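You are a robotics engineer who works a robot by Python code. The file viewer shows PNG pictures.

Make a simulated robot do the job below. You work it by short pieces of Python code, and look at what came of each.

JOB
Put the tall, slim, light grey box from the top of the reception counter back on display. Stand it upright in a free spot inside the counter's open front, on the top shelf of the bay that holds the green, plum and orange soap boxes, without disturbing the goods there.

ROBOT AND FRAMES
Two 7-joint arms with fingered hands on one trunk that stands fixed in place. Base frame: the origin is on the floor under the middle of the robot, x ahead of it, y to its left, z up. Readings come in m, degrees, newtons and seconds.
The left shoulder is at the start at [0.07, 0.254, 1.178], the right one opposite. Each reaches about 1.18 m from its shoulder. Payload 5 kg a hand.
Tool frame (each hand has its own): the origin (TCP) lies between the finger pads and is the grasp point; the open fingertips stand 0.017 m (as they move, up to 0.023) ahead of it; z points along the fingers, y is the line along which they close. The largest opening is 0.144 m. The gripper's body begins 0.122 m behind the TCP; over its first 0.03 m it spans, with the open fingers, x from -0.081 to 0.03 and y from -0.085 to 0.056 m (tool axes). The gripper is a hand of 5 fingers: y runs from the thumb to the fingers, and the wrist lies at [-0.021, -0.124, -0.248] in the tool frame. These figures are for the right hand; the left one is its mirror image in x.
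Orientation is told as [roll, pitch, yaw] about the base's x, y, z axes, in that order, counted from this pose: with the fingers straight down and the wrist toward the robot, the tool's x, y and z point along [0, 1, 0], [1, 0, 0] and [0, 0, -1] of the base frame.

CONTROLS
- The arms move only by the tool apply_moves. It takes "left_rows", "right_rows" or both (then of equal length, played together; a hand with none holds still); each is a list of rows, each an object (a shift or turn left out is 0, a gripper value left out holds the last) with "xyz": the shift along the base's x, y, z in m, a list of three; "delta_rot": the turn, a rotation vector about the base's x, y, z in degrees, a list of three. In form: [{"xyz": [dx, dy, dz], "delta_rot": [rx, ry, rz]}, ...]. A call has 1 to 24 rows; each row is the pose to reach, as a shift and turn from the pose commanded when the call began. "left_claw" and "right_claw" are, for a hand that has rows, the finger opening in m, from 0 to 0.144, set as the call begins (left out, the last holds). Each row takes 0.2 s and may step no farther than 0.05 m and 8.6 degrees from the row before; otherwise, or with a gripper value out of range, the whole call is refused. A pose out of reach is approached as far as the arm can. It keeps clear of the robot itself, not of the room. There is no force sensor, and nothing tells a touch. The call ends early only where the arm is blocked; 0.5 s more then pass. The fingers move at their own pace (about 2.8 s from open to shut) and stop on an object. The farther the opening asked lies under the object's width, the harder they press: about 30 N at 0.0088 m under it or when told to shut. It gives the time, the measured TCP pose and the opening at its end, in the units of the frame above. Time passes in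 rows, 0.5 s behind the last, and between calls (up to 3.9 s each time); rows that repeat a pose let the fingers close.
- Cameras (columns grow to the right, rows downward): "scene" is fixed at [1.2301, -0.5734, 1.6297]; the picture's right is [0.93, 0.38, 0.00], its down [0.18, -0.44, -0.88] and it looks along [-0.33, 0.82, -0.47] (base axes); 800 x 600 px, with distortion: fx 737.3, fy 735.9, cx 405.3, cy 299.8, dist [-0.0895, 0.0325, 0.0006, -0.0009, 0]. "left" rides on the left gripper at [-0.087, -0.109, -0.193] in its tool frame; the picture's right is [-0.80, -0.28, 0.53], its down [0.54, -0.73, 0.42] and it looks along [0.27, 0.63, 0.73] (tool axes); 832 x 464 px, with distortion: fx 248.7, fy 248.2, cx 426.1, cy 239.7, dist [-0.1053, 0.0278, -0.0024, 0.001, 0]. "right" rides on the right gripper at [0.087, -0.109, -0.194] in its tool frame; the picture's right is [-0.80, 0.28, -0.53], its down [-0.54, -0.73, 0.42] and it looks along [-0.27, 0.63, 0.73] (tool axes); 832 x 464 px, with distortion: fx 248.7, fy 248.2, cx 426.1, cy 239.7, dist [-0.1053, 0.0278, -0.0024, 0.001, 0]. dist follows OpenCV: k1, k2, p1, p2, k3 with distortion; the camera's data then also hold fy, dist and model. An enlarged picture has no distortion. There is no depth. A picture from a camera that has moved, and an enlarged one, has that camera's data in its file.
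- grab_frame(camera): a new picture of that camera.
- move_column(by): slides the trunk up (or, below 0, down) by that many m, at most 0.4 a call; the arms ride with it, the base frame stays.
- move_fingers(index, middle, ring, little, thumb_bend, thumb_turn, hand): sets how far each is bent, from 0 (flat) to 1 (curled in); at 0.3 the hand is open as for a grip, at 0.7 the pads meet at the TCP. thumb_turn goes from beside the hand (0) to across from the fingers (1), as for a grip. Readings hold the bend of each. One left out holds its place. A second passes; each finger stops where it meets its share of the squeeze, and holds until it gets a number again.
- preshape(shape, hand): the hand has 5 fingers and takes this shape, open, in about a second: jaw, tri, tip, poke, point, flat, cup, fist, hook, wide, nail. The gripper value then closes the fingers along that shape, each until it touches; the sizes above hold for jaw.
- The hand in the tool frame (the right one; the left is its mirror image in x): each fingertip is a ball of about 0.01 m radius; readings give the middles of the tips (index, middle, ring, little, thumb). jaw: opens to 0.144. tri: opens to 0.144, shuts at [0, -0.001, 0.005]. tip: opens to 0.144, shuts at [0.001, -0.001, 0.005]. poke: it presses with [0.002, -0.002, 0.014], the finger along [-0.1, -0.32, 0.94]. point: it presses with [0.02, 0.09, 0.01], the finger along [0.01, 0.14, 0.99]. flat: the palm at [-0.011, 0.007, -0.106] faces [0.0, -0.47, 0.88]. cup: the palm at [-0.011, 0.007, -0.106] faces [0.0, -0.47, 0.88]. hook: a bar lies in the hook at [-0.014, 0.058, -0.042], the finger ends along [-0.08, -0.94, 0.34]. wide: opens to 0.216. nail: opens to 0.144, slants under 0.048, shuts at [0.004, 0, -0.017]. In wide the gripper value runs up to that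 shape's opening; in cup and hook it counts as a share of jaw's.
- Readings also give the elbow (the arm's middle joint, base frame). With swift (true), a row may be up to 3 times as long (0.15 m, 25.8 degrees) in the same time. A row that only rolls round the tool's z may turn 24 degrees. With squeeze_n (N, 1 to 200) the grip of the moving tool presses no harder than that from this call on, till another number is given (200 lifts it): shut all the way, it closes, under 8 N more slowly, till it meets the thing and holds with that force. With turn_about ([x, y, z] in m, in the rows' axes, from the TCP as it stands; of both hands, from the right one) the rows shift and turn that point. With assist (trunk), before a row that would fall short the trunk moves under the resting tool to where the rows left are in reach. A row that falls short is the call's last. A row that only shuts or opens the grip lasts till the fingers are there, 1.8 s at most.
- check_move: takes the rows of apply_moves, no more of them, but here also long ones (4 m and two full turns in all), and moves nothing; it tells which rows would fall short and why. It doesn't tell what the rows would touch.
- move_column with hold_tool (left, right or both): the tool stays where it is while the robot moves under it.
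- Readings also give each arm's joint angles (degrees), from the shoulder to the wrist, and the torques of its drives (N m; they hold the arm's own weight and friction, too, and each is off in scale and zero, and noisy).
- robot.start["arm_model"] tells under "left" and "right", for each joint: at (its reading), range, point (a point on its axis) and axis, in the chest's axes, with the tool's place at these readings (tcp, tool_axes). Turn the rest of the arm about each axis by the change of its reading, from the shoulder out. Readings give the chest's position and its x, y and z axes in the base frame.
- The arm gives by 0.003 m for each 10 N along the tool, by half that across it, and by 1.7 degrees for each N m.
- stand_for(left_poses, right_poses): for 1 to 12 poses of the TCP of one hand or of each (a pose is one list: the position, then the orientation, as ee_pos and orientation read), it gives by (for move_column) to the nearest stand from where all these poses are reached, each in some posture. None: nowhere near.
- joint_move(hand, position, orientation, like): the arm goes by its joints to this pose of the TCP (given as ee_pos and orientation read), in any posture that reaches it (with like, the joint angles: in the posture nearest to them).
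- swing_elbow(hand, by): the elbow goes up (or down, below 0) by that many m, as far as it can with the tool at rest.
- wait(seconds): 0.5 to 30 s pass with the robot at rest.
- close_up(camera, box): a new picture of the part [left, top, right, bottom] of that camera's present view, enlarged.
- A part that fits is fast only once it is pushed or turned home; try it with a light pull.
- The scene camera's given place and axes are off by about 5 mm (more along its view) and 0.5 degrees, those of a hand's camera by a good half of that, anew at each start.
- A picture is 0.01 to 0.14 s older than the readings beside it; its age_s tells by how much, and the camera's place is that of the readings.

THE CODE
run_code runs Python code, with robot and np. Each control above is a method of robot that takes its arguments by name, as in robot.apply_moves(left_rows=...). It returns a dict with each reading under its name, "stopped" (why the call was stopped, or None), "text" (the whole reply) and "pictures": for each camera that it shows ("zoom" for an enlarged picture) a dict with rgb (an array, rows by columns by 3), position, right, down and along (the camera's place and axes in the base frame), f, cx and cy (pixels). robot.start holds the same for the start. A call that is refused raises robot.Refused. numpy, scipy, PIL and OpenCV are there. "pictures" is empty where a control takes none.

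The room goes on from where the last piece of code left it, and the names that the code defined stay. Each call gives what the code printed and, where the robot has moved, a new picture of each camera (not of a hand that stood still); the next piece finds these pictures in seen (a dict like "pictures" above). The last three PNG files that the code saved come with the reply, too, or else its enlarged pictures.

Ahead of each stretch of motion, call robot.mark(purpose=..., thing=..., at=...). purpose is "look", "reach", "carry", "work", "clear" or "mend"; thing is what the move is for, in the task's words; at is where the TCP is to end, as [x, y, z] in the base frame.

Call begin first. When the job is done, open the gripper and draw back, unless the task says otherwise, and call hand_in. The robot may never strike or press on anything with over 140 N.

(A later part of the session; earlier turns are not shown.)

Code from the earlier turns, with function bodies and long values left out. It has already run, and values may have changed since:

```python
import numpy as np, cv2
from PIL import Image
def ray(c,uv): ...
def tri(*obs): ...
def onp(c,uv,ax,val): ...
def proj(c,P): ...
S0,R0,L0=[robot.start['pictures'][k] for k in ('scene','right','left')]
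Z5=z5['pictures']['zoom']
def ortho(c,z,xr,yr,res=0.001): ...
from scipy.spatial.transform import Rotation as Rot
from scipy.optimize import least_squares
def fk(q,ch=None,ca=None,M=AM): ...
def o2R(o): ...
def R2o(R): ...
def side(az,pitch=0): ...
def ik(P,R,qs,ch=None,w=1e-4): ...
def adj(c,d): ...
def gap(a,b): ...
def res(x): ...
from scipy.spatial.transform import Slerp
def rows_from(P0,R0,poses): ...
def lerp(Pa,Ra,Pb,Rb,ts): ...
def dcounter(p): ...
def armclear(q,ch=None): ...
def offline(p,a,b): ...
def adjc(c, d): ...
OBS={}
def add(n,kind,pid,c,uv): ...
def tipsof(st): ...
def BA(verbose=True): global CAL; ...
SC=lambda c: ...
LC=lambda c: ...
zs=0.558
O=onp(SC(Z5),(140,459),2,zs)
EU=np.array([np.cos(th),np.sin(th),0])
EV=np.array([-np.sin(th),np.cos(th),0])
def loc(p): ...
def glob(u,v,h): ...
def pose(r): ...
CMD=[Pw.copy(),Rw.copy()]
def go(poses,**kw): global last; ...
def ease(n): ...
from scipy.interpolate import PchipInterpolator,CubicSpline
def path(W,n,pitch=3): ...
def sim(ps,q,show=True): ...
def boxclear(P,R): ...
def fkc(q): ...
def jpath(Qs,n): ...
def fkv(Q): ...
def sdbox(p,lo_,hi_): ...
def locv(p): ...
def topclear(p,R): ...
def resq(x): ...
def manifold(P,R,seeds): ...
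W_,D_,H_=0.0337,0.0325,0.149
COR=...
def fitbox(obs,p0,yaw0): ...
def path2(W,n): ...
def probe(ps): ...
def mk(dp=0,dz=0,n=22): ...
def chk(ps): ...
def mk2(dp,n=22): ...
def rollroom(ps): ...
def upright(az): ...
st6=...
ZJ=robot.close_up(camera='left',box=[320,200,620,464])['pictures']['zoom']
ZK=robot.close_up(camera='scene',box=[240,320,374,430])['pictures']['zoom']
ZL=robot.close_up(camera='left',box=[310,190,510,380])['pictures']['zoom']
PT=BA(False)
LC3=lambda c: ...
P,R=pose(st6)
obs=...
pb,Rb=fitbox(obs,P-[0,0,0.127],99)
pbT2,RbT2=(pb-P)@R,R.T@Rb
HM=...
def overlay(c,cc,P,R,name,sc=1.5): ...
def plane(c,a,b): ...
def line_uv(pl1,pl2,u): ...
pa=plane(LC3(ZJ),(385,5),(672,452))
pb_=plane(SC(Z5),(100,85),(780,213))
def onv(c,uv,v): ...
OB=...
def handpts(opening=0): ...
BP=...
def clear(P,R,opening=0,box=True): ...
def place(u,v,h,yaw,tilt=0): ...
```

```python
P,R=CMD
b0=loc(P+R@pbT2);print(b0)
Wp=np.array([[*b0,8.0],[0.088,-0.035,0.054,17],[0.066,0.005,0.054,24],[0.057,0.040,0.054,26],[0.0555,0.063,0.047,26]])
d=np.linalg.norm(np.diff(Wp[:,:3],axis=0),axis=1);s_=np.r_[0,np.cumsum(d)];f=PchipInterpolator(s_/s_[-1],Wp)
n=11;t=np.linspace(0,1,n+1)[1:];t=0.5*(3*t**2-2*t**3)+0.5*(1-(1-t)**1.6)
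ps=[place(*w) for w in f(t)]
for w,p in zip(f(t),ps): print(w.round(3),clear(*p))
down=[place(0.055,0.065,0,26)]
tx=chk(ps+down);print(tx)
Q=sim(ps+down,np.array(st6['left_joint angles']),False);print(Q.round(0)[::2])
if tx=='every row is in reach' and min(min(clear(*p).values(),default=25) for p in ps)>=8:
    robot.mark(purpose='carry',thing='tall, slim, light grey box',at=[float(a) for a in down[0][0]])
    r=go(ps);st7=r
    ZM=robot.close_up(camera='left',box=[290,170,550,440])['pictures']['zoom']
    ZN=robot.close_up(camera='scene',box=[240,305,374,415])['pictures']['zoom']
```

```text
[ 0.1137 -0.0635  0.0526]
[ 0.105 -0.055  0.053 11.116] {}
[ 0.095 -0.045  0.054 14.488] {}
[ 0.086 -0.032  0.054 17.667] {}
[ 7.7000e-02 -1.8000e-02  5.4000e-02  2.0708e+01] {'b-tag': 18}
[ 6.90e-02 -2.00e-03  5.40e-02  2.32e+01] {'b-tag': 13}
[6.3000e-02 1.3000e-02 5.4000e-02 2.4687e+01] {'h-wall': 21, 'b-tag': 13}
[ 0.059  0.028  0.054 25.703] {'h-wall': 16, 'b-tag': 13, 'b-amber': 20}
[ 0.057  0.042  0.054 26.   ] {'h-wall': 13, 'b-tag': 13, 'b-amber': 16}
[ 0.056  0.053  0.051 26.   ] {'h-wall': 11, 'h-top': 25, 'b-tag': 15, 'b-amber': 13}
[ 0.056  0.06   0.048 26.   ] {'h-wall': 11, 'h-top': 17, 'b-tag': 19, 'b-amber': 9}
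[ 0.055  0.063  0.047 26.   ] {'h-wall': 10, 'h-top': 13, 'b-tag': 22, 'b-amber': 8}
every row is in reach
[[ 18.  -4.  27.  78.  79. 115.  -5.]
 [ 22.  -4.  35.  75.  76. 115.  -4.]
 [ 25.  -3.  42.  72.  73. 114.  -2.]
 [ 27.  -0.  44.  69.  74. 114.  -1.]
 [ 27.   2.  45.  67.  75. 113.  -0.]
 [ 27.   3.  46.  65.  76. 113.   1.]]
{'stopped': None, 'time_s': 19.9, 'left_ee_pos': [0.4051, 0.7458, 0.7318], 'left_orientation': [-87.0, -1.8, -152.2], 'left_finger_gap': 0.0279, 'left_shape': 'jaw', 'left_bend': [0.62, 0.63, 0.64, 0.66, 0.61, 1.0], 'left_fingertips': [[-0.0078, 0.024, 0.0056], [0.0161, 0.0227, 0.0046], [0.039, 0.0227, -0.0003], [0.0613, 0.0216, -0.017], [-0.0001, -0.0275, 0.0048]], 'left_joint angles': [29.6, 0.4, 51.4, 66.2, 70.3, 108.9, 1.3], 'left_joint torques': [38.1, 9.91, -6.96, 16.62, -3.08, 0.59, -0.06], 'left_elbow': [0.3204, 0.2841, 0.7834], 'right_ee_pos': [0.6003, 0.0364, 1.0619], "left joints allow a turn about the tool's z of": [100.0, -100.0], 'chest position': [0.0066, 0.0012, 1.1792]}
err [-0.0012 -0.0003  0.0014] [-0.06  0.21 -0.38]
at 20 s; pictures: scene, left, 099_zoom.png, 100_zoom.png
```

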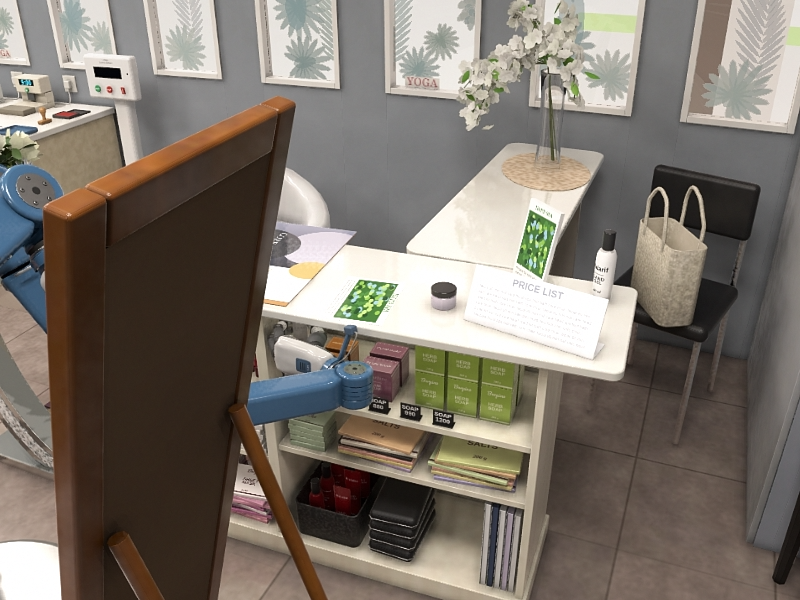

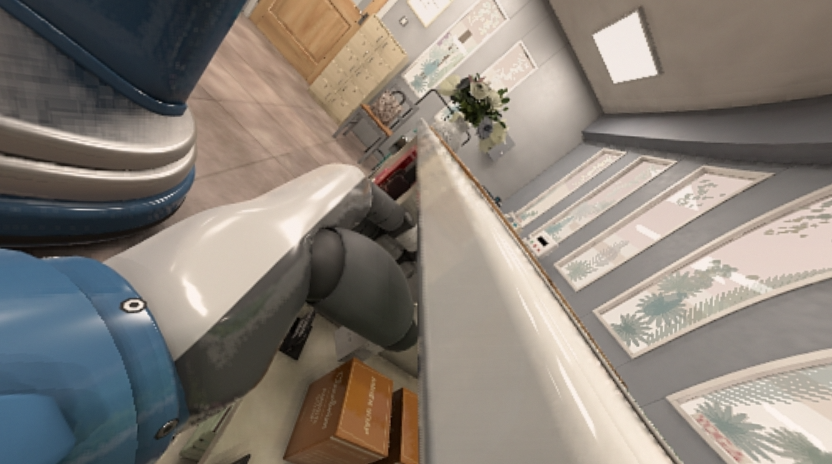

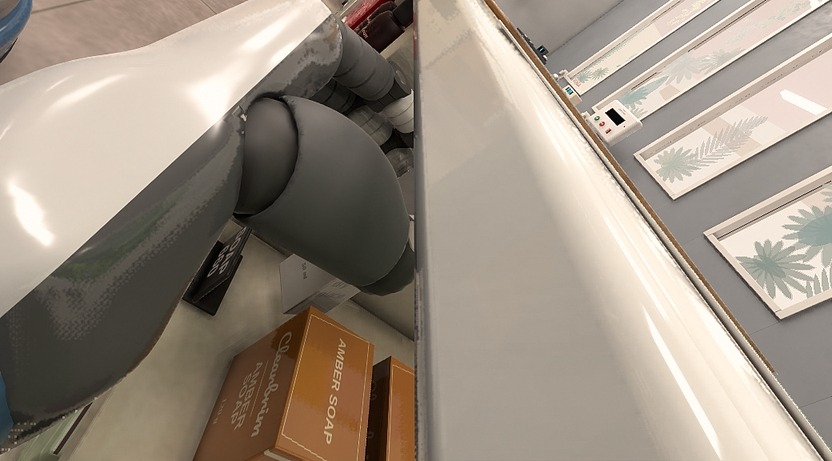

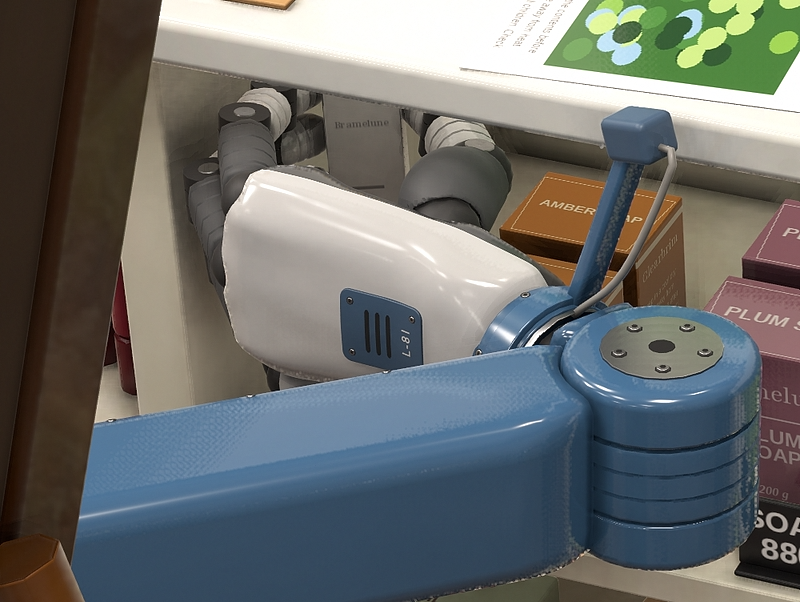

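```python
P,R=pose(st7)
cm=LC3(ZM)
print('pred FLb,BLb,FRb',proj(cm,P+(pbT2+np.array([COR['FLb'],COR['BLb'],COR['FRb']])@RbT2.T)@R.T).round(0))
print('pred amber',proj(cm,[PT[n] for n in('aFLt','aBLt','aFRt','aBRt')]+[glob(0.0855,0.057,0)]).round(0))
print('pred tag',proj(cm,[glob(0.0692,0.0092,0.002),glob(0.0686,0.0324,0.002),glob(0.07,0.014,0.04)]).round(0))
o,d=ray(SC(ZN),(208,167));ot,dt=(o-P)@R,d@R;print('middle PIP cap',(ot+dt*(0.003-ot[0])/dt[0]).round(4))
o,d=ray(SC(ZN),(245,111));ot,dt=(o-P)@R,d@R;print('index PIP cap',(ot+dt*(-0.023-ot[0])/dt[0]).round(4))
print(loc(P+R@pbT2),clear(P,R))
ZO=robot.close_up(camera='left',box=[270,300,410,410])['pictures']['zoom']
cm=LC3(ZO)
print('pred FLb,BLb,FRb',proj(cm,P+(pbT2+np.array([COR['FLb'],COR['BLb'],COR['FRb']])@RbT2.T)@R.T).round(0))
print('pred amber',proj(cm,[PT[n] for n in('aFLt','aBLt','aFRt','aBRt')]+[glob(0.0855,0.057,0)]).round(0))
print('pred tag',proj(cm,[glob(0.0692,0.0092,0.002),glob(0.0686,0.0324,0.002),glob(0.07,0.014,0.04)]).round(0))
```

```text
pred FLb,BLb,FRb [[284. 308.]
 [280. 260.]
 [324. 309.]]
pred amber [[311. 306.]
 [373. 344.]
 [266. 444.]
 [362. 484.]
 [234. 356.]]
pred tag [[184. 297.]
 [216. 313.]
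 [226. 275.]]
middle PIP cap [ 0.003   0.0646 -0.0485]
index PIP cap [-0.023   0.0474 -0.0471]
[0.0538 0.0627 0.0484] {'h-wall': 9, 'h-top': 15, 'b-tag': 22, 'b-amber': 10}
pred FLb,BLb,FRb [[422. 230.]
 [414. 118.]
 [516. 233.]]
pred amber [[485. 225.]
 [630. 313.]
 [382. 548.]
 [605. 640.]
 [307. 342.]]
pred tag [[191. 205.]
 [264. 243.]
 [288. 152.]]
at 20 s; pictures: 102_zoom.png
```

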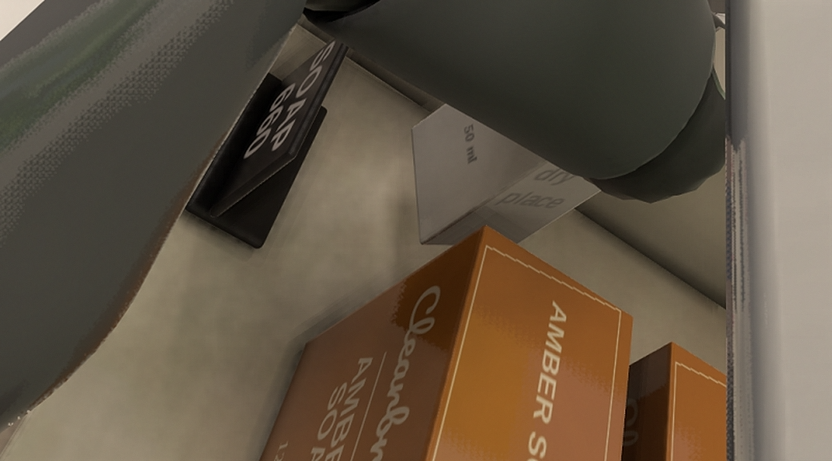

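```python
piv=np.array([0.005,0,0.005])
def held(x):
    Q=Rot.from_rotvec([0,x[1],x[0]]).as_matrix();return piv+Q@(pbT2-piv),Q@RbT2
def f(x):
    p_,R_=held(x);return (proj(cm,P+(p_+np.array([COR['FLb'],COR['BLb']])@R_.T)@R.T)-np.array([(420,243),(413,128)])).ravel()
s=least_squares(f,[0,0]);print(np.degrees(s.x),s.fun.round(1))
pbT2,RbT2=held(s.x);print(pbT2.round(4),loc(P+R@pbT2))
Pt,Rt=place(0.055,0.065,-0.0003,26)
Pt=Pt-np.array([-0.0008,-0.0003,0.001])   # steady offset between commanded and measured
sl=Slerp([0,1],Rot.from_matrix([CMD[1],Rt]))
ps=[(CMD[0]+(Pt-CMD[0])*t,sl(min(1,t*1.6)).as_matrix()) for t in (0.16,0.4,0.64,0.82,0.94,1.0)]
for p in ps: print(loc(p[0]+p[1]@pbT2),clear(*p))
r=go(ps);st8=r
P,R=pose(r);print(loc(P+R@pbT2),Rot.from_matrix(R@RbT2).as_euler('xyz',degrees=True).round(1),r['left_joint torques'])
ZP=robot.close_up(camera='left',box=[270,300,410,410])['pictures']['zoom']
ZQ=robot.close_up(camera='left',box=[310,190,510,380])['pictures']['zoom']
```

```text
[-1.61514068  0.48762893] [ 1.6 -1.3 -1.8  1. ]
[ 0.1249 -0.0063  0.0102] [0.0573 0.0632 0.0484]
[0.0581 0.0638 0.0393] {'h-wall': 10, 'h-top': 12, 'b-tag': 21, 'b-amber': 6}
[0.0568 0.0641 0.0277] {'h-wall': 10, 'h-top': 11, 'b-tag': 22, 'b-tagb': 24, 'b-amber': 7}
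[0.0556 0.0644 0.0161] {'h-wall': 10, 'h-top': 10, 'b-tag': 22, 'b-tagb': 14, 'b-amber': 8}
[0.0557 0.0649 0.0074] {'h-wall': 10, 'h-top': 11, 'h-tag': 23, 'b-tag': 23, 'b-tagb': 10, 'b-amber': 8}
[0.0558 0.0651 0.0016] {'h-wall': 10, 'h-top': 13, 'h-tag': 17, 'b-tag': 23, 'b-tagb': 10, 'b-amber': 8}
[ 0.0558  0.0653 -0.0013] {'h-wall': 10, 'h-top': 15, 'h-tag': 15, 'b-tag': 23, 'b-tagb': 10, 'b-amber': 8}
{'stopped': None, 'time_s': 21.6, 'left_ee_pos': [0.4061, 0.7472, 0.6852], 'left_orientation': [-87.6, -3.0, -151.9], 'left_finger_gap': 0.0281, 'left_shape': 'jaw', 'left_bend': [0.62, 0.63, 0.64, 0.66, 0.62, 1.0], 'left_fingertips': [[-0.0089, 0.024, 0.0061], [0.0161, 0.0227, 0.0046], [0.039, 0.0227, -0.0003], [0.0613, 0.0216, -0.017], [-0.0009, -0.0276, 0.0043]], 'left_joint angles': [30.3, 2.5, 53.0, 56.6, 71.7, 110.0, 8.4], 'left_joint torques': [36.71, 9.07, -6.1, 12.76, -1.44, 0.38, -0.33], 'left_elbow': [0.3236, 0.301, 0.7846], 'right_ee_pos': [0.6001, 0.0361, 1.062], "left joints allow a turn about the tool's z of": [120.0, -90.0], 'chest position': [0.0051, 0.0021, 1.1789]}
err [-0.0006 -0.0012  0.0031] [ 0.24 -0.1  -0.  ]
[0.0554 0.0646 0.0018] [ -0.2  -0.2 118.4] [36.71, 9.07, -6.1, 12.76, -1.44, 0.38, -0.33]
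at 22 s; pictures: scene, left, 104_zoom.png, 105_zoom.png
```

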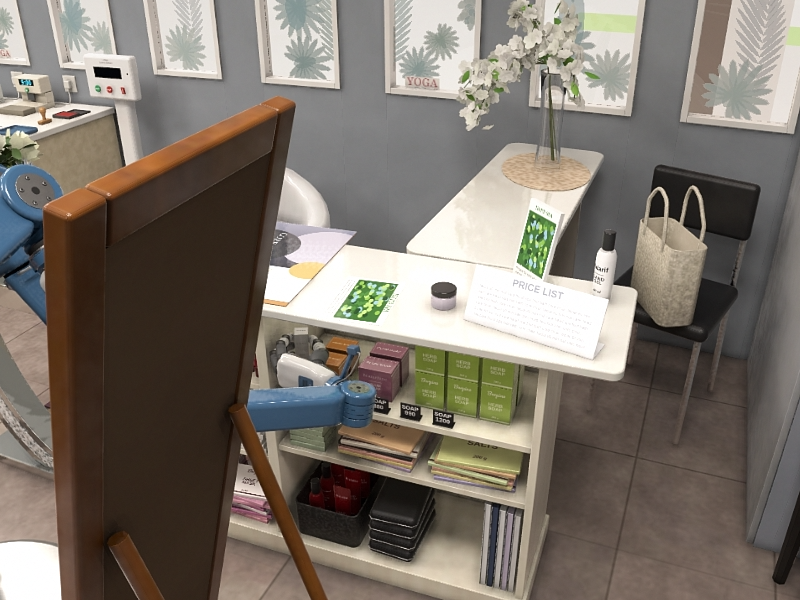

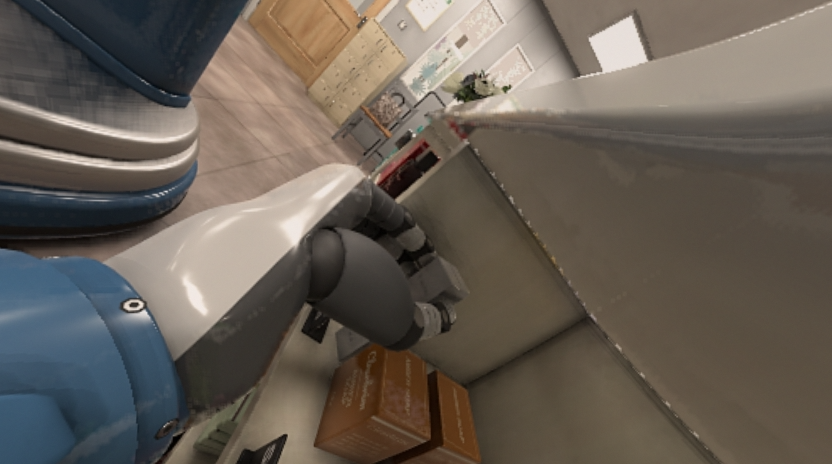

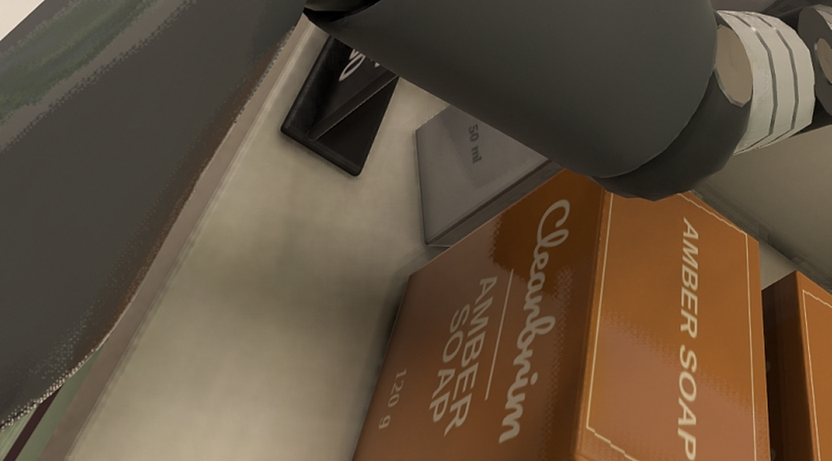

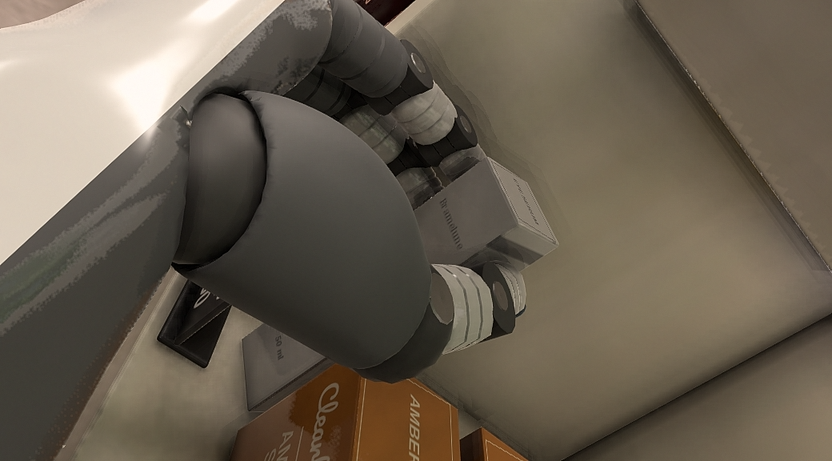

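```python
cm=LC3(ZP)
a,b=[loc(onp(cm,uv,2,zs+0.001)) for uv in [(426,244),(416,130)]];print(a,b,np.linalg.norm(a-b))
print('amber',loc(onp(cm,(410,274),2,zs+0.001)),'tag',loc(onp(cm,(356,177),2,zs+0.003)))
obs=[(LC3(ZQ),n,uv) for n,uv in [('FL',(516,226)),('FR',(558,245)),('BR',(527,183)),('BL',(487,157))]]+[(cm,'FLb',(426,244)),(cm,'BLb',(416,130))]
pb,Rb=fitbox(obs,glob(0.055,0.065,0),118);e=Rot.from_matrix(Rb).as_euler('xyz',degrees=True);print(loc(pb),e.round(1))
if abs(loc(pb)[2])<0.004 and np.hypot(e[0],e[1])<3:
    hold=CMD[0]+0.001*EU+[0,0,0.0015]
    robot.mark(purpose='clear',thing='tall, slim, light grey box',at=[float(x) for x in glob(0.16,-0.14,0.135)])
    r=go([(hold,CMD[1].copy())]*3,left_claw=0.047);st9=r
    ZR=robot.close_up(camera='left',box=[310,190,510,380])['pictures']['zoom']
    ZS=robot.close_up(camera='scene',box=[240,305,374,415])['pictures']['zoom']
```

```text
[0.0761 0.0598 0.001 ] [0.0462 0.0454 0.001 ] 0.03318689500390177
amber [0.0858 0.0578 0.001 ] tag [0.0714 0.0326 0.003 ]
res [ 1.1 -0.7  0.8  0.9 -0.3 -0.1 -1.7  0.4 -0.  -0.4 -0.   0.2]
[0.0549 0.067  0.0026] [  0.7  -0.8 118.7]
{'stopped': None, 'time_s': 22.7, 'left_ee_pos': [0.4081, 0.7481, 0.6837], 'left_orientation': [-87.6, -3.0, -152.0], 'left_finger_gap': 0.0431, 'left_shape': 'jaw', 'left_bend': [0.57, 0.58, 0.58, 0.59, 0.57, 1.0], 'left_fingertips': [[-0.0094, 0.0332, 0.0055], [0.0159, 0.0321, 0.0063], [0.0389, 0.0332, -0.0001], [0.0612, 0.0339, -0.0173], [-0.0013, -0.0342, 0.0035]], 'left_joint angles': [30.4, 2.4, 53.0, 56.6, 71.7, 110.0, 8.3], 'left_joint torques': [37.86, 12.35, -6.41, 15.15, -2.87, 1.23, 0.03], 'left_elbow': [0.3236, 0.301, 0.7846], 'right_ee_pos': [0.6003, 0.0364, 1.062], "left joints allow a turn about the tool's z of": [120.0, -100.0], 'chest position':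 [0.0067, 0.0019, 1.1788]}
err [ 0.0004 -0.0003  0.0001] [ 0.24 -0.1  -0.1 ]
at 23 s; pictures: scene, left, 108_zoom.png, 109_zoom.png
```

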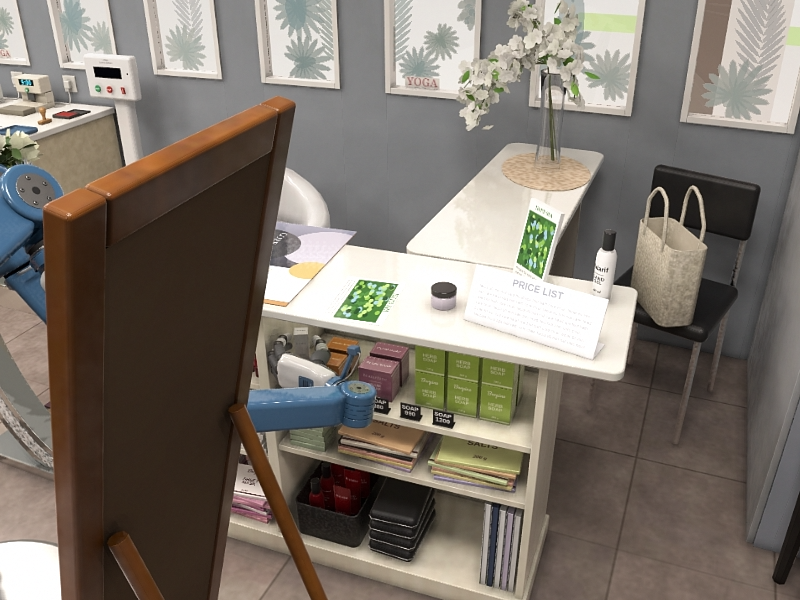

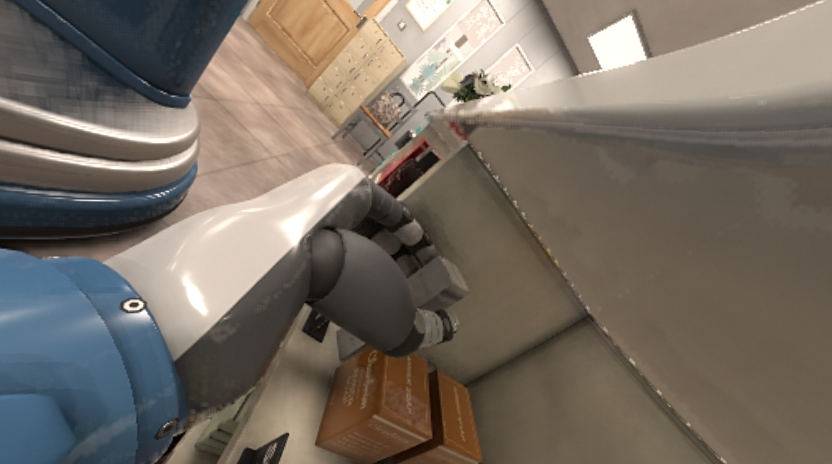

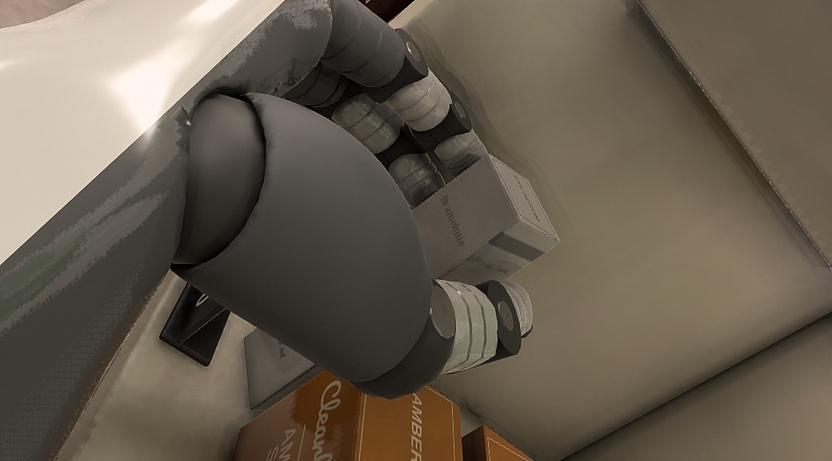

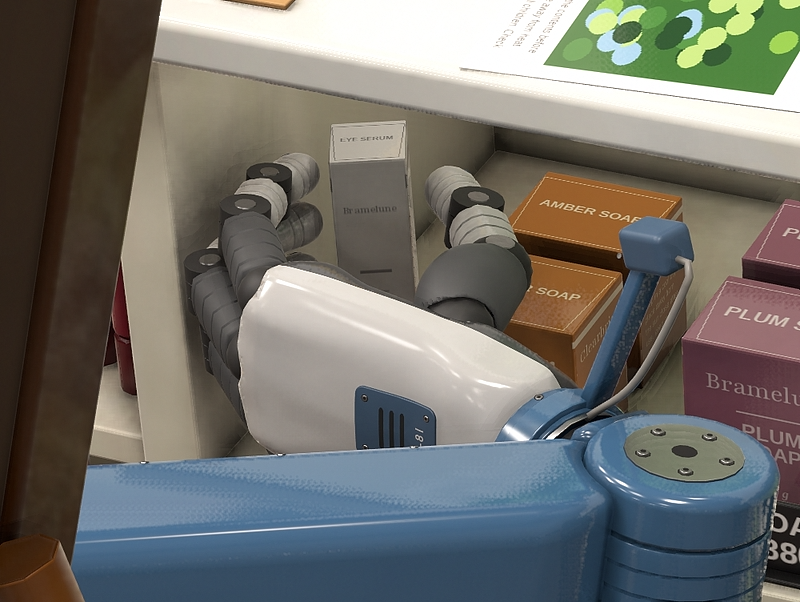

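```python
P1,R1=CMD[0].copy(),CMD[1].copy();az0=118.4
back=-np.array([np.cos(np.radians(az0)),np.sin(np.radians(az0)),0])
def yawd(a): return Rot.from_euler('z',a,degrees=True).as_matrix()@R1
ps=[(P1+back*d+[0,0,dz],yawd(a)) for d,dz,a in [(0.007,0.001,0),(0.02,0.003,0),(0.04,0.006,0),(0.065,0.009,-1),(0.092,0.011,-4),(0.12,0.012,-8)]]
Pe=ps[-1][0]
ps2=[(Pe+np.array(d),yawd(a)) for d,a in [([0.018,-0.02,0.001],-13),([0.04,-0.042,0.003],-19),([0.06,-0.06,0.005],-25),([0.072,-0.07,0.006],-29),([0.076,-0.073,0.006],-30)]]
for p in ps: print(loc(p[0]),clear(*p,0.02,False))
for p in ps2: print(loc(p[0]),clear(*p,0.115,False))
tx=chk(ps+ps2);print(tx)
if tx=='every row is in reach':
    robot.mark(purpose='clear',thing='tall, slim, light grey box',at=[float(x) for x in ps2[-1][0]])
    r=go(ps)
    if r['stopped'] is None: r=go(ps2,left_claw=0.144)
    st10=r
    ZT=robot.close_up(camera='scene',box=[250,310,384,420])['pictures']['zoom']
    ZU=robot.close_up(camera='left',box=[300,150,600,440])['pictures']['zoom']
```

```text
[0.0625 0.0552 0.1266] {'h-wall': 10, 'h-top': 19, 'h-tag': 17}
[0.0682 0.0435 0.1286] {'h-wall': 16, 'h-tag': 19}
[0.077  0.0255 0.1316] {'h-wall': 25}
[0.0879 0.003  0.1346] {}
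[ 0.0998 -0.0212  0.1366] {}
[ 0.112  -0.0464  0.1376] {}
[ 0.1292 -0.0671  0.1386] {}
[ 0.1502 -0.09    0.1406] {}
[ 0.1695 -0.1089  0.1426] {}
[ 0.181  -0.1193  0.1436] {}
[ 0.1849 -0.1225  0.1436] {}
every row is in reach
{'stopped': None, 'time_s': 24.5, 'left_ee_pos': [0.4646, 0.6416, 0.6967], 'left_orientation': [-87.6, -3.2, -160.1], 'left_finger_gap': 0.0453, 'left_shape': 'jaw', 'left_bend': [0.57, 0.57, 0.57, 0.57, 0.57, 1.0], 'left_fingertips': [[-0.0094, 0.0332, 0.0055], [0.016, 0.0327, 0.0056], [0.0387, 0.0346, 0.0004], [0.0605, 0.0372, -0.0171], [-0.0013, -0.0342, 0.0035]], 'left_joint angles': [25.4, -5.2, 38.6, 65.4, 73.9, 114.6, 3.8], 'left_joint torques': [39.26, 5.92, -5.53, 15.14, -2.96, 0.98, 0.05], 'left_elbow': [0.2953, 0.2327, 0.7651], 'right_ee_pos': [0.6004, 0.0365, 1.0619], "left joints allow a turn about the tool's z of": [80.0, -60.0], 'chest position': [0.0053, 0.0014, 1.176]}
err [-0.0002 -0.0012  0.0011] [ 0.15  0.05 -0.2 ]
{'stopped': None, 'time_s': 26.0, 'left_ee_pos': [0.5413, 0.5698, 0.7013], 'left_orientation': [-87.2, -3.3, 178.3], 'left_finger_gap': 0.1296, 'left_shape': 'jaw', 'left_bend': [0.35, 0.35, 0.35, 0.36, 0.34, 0.98], 'left_fingertips': [[-0.0082, 0.0731, 0.0067], [0.0159, 0.0729, 0.0067], [0.0393, 0.0739, 0.0], [0.0602, 0.0732, -0.0236], [-0.0004, -0.0749, 0.0049]], 'left_joint angles': [15.5, -1.9, 11.0, 73.6, 86.3, 115.3, -2.3], 'left_joint torques': [34.99, 4.13, -2.78, 16.04, -2.79, 0.34, -0.01], 'left_elbow': [0.2281, 0.2443, 0.7336], 'right_ee_pos': [0.6003, 0.036, 1.062], "left joints allow a turn about the tool's z of": [160.0, -60.0], 'chest position': [0.0051, 0.0009, 1.1756]}
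err [ 0.0005 -0.     -0.0003] [-0.24  0.11  0.22]
at 26 s; pictures: scene, left, 114_zoom.png, 115_zoom.png
```

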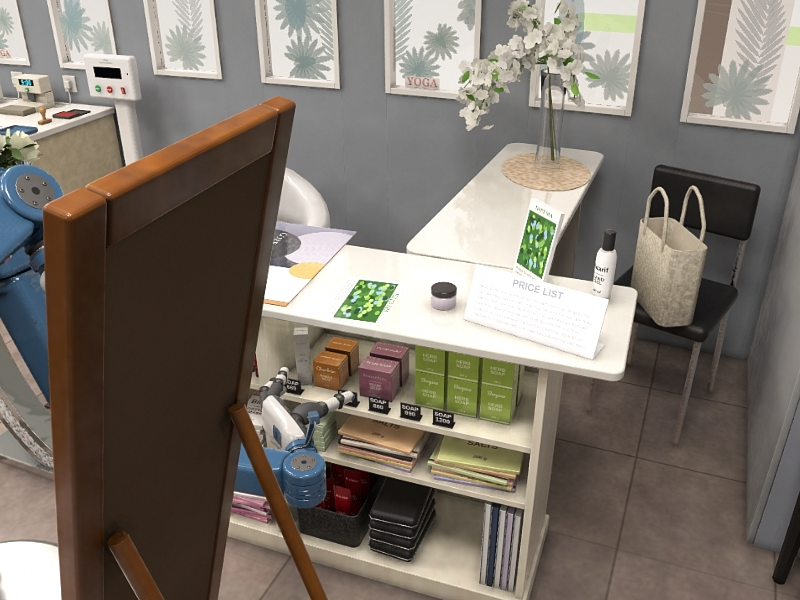

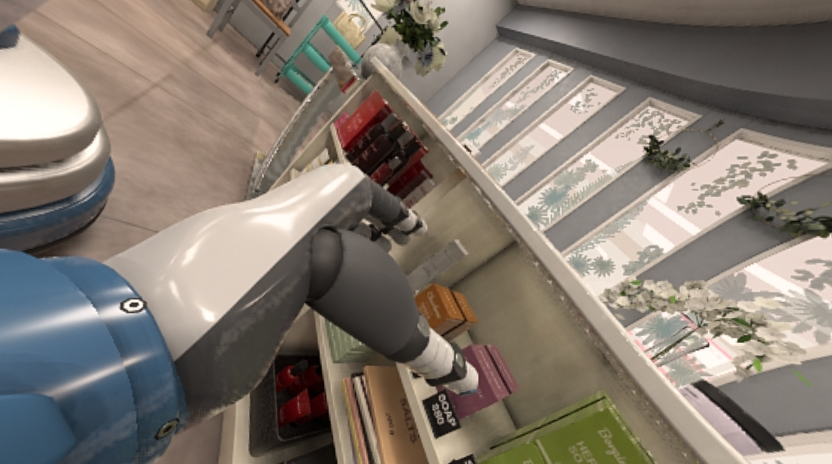

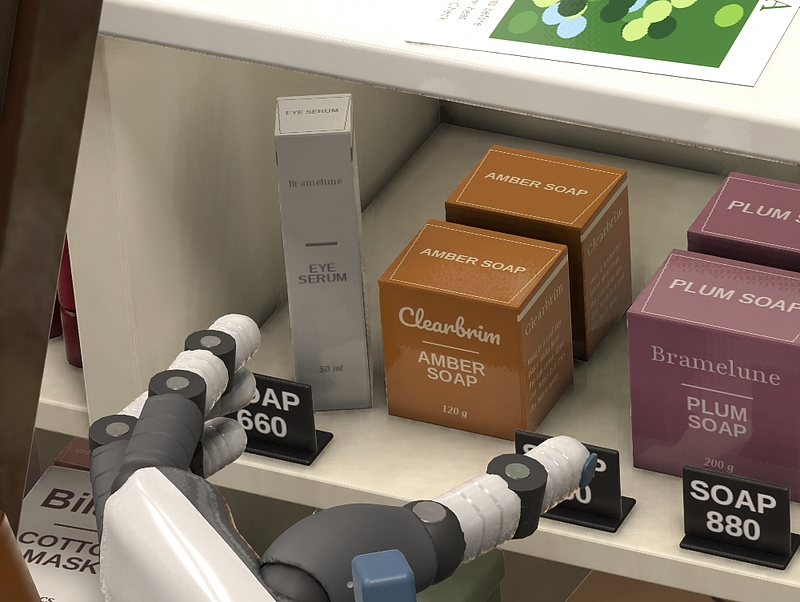

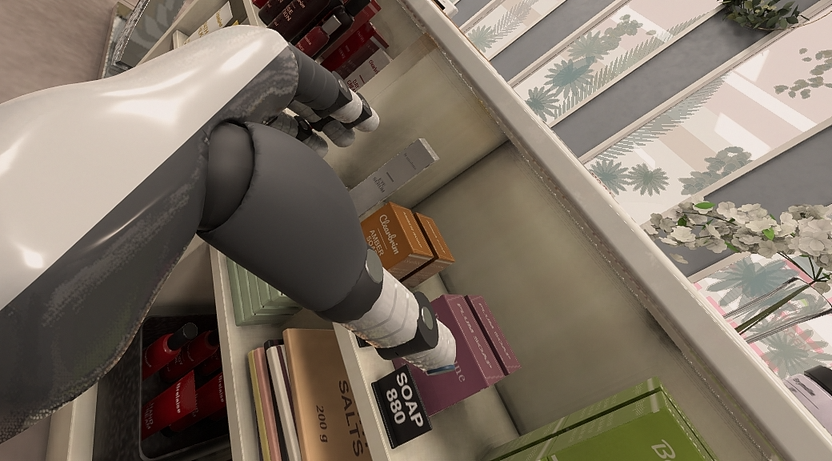

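```python
ZV=robot.close_up(camera='scene',box=[255,300,395,420])['pictures']['zoom']
Image.fromarray(np.hstack([Z5['rgb'],ZV['rgb'],np.clip(2*np.abs(Z5['rgb'].astype(int)-ZV['rgb']),0,255).astype(np.uint8)])).resize((1800,452)).save('o1.png')
now=robot.grab_frame(camera='scene')['pictures']['scene']['rgb']
Image.fromarray(np.clip(3*np.abs(now.astype(int)-S0['rgb']),0,255).astype(np.uint8)).save('o2.png')
obs=[(SC(ZT),n,uv) for n,uv in [('BL',(275,136)),('FL',(351,132)),('FR',(352,94)),('BR',(277,97)),('FLb',(371,408))]]+[(LC3(ZU),n,uv) for n,uv in [('BL',(419,139)),('FL',(433,162))]]
pb,Rb=fitbox(obs,glob(0.055,0.065,0),118);print(loc(pb),Rot.from_matrix(Rb).as_euler('xyz',degrees=True).round(1))
```

```text
res [ 1.9 -0.2 -0.9 -0.4 -1.2  0.   1.7  1.  -0.3 -0.4 -1.6 -0.7  0.1 -2.1]
[ 0.0526  0.0675 -0.0005] [  0.4   0.4 118.5]
at 26 s; pictures: o1.png, o2.png
```

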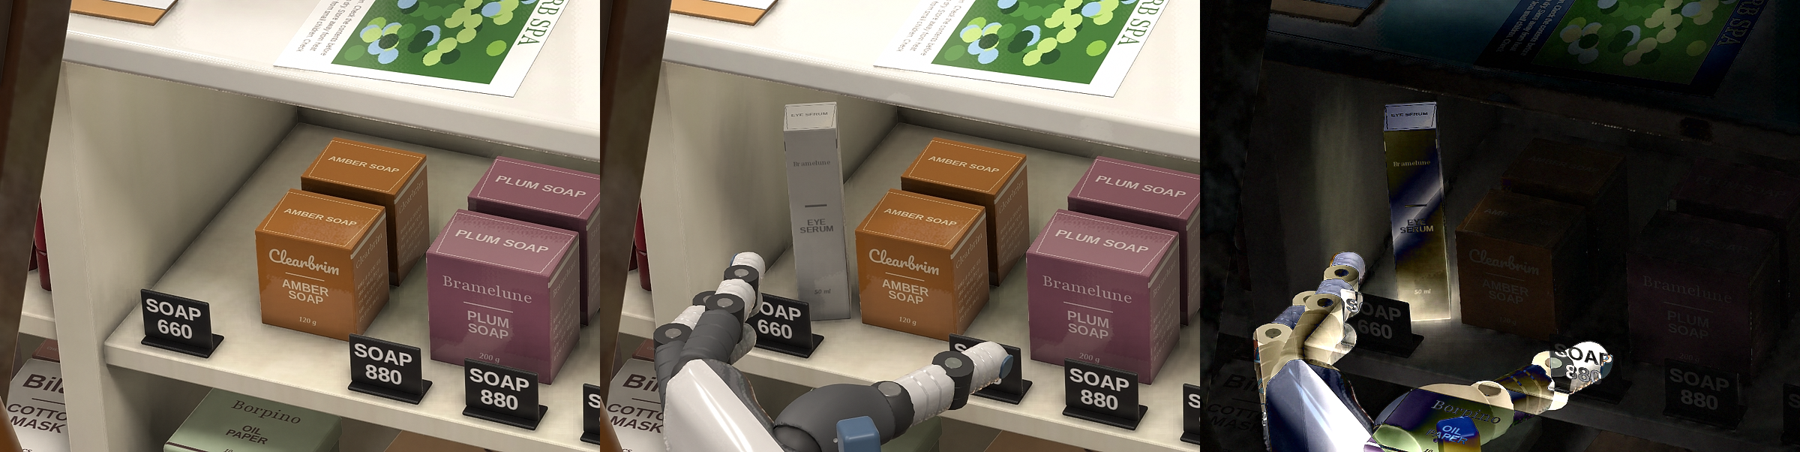

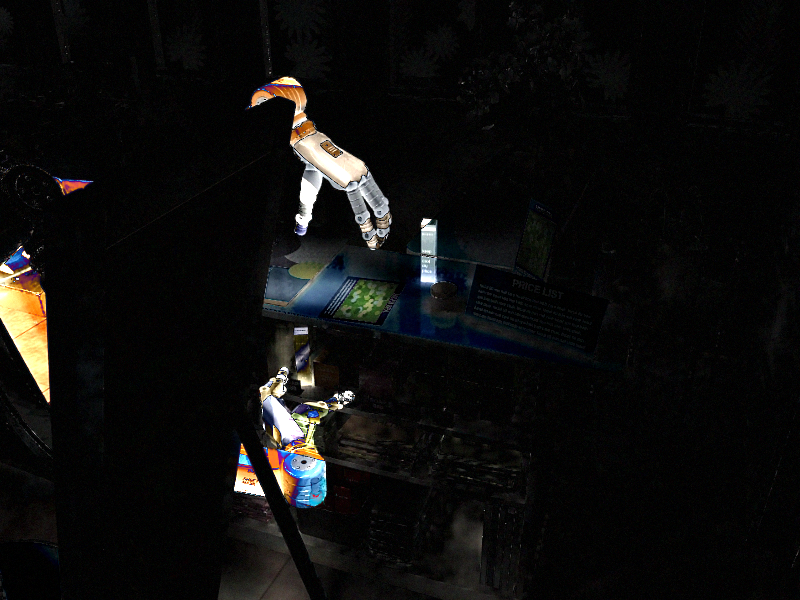

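Request:
hand_in()

```text
Handed in.
```

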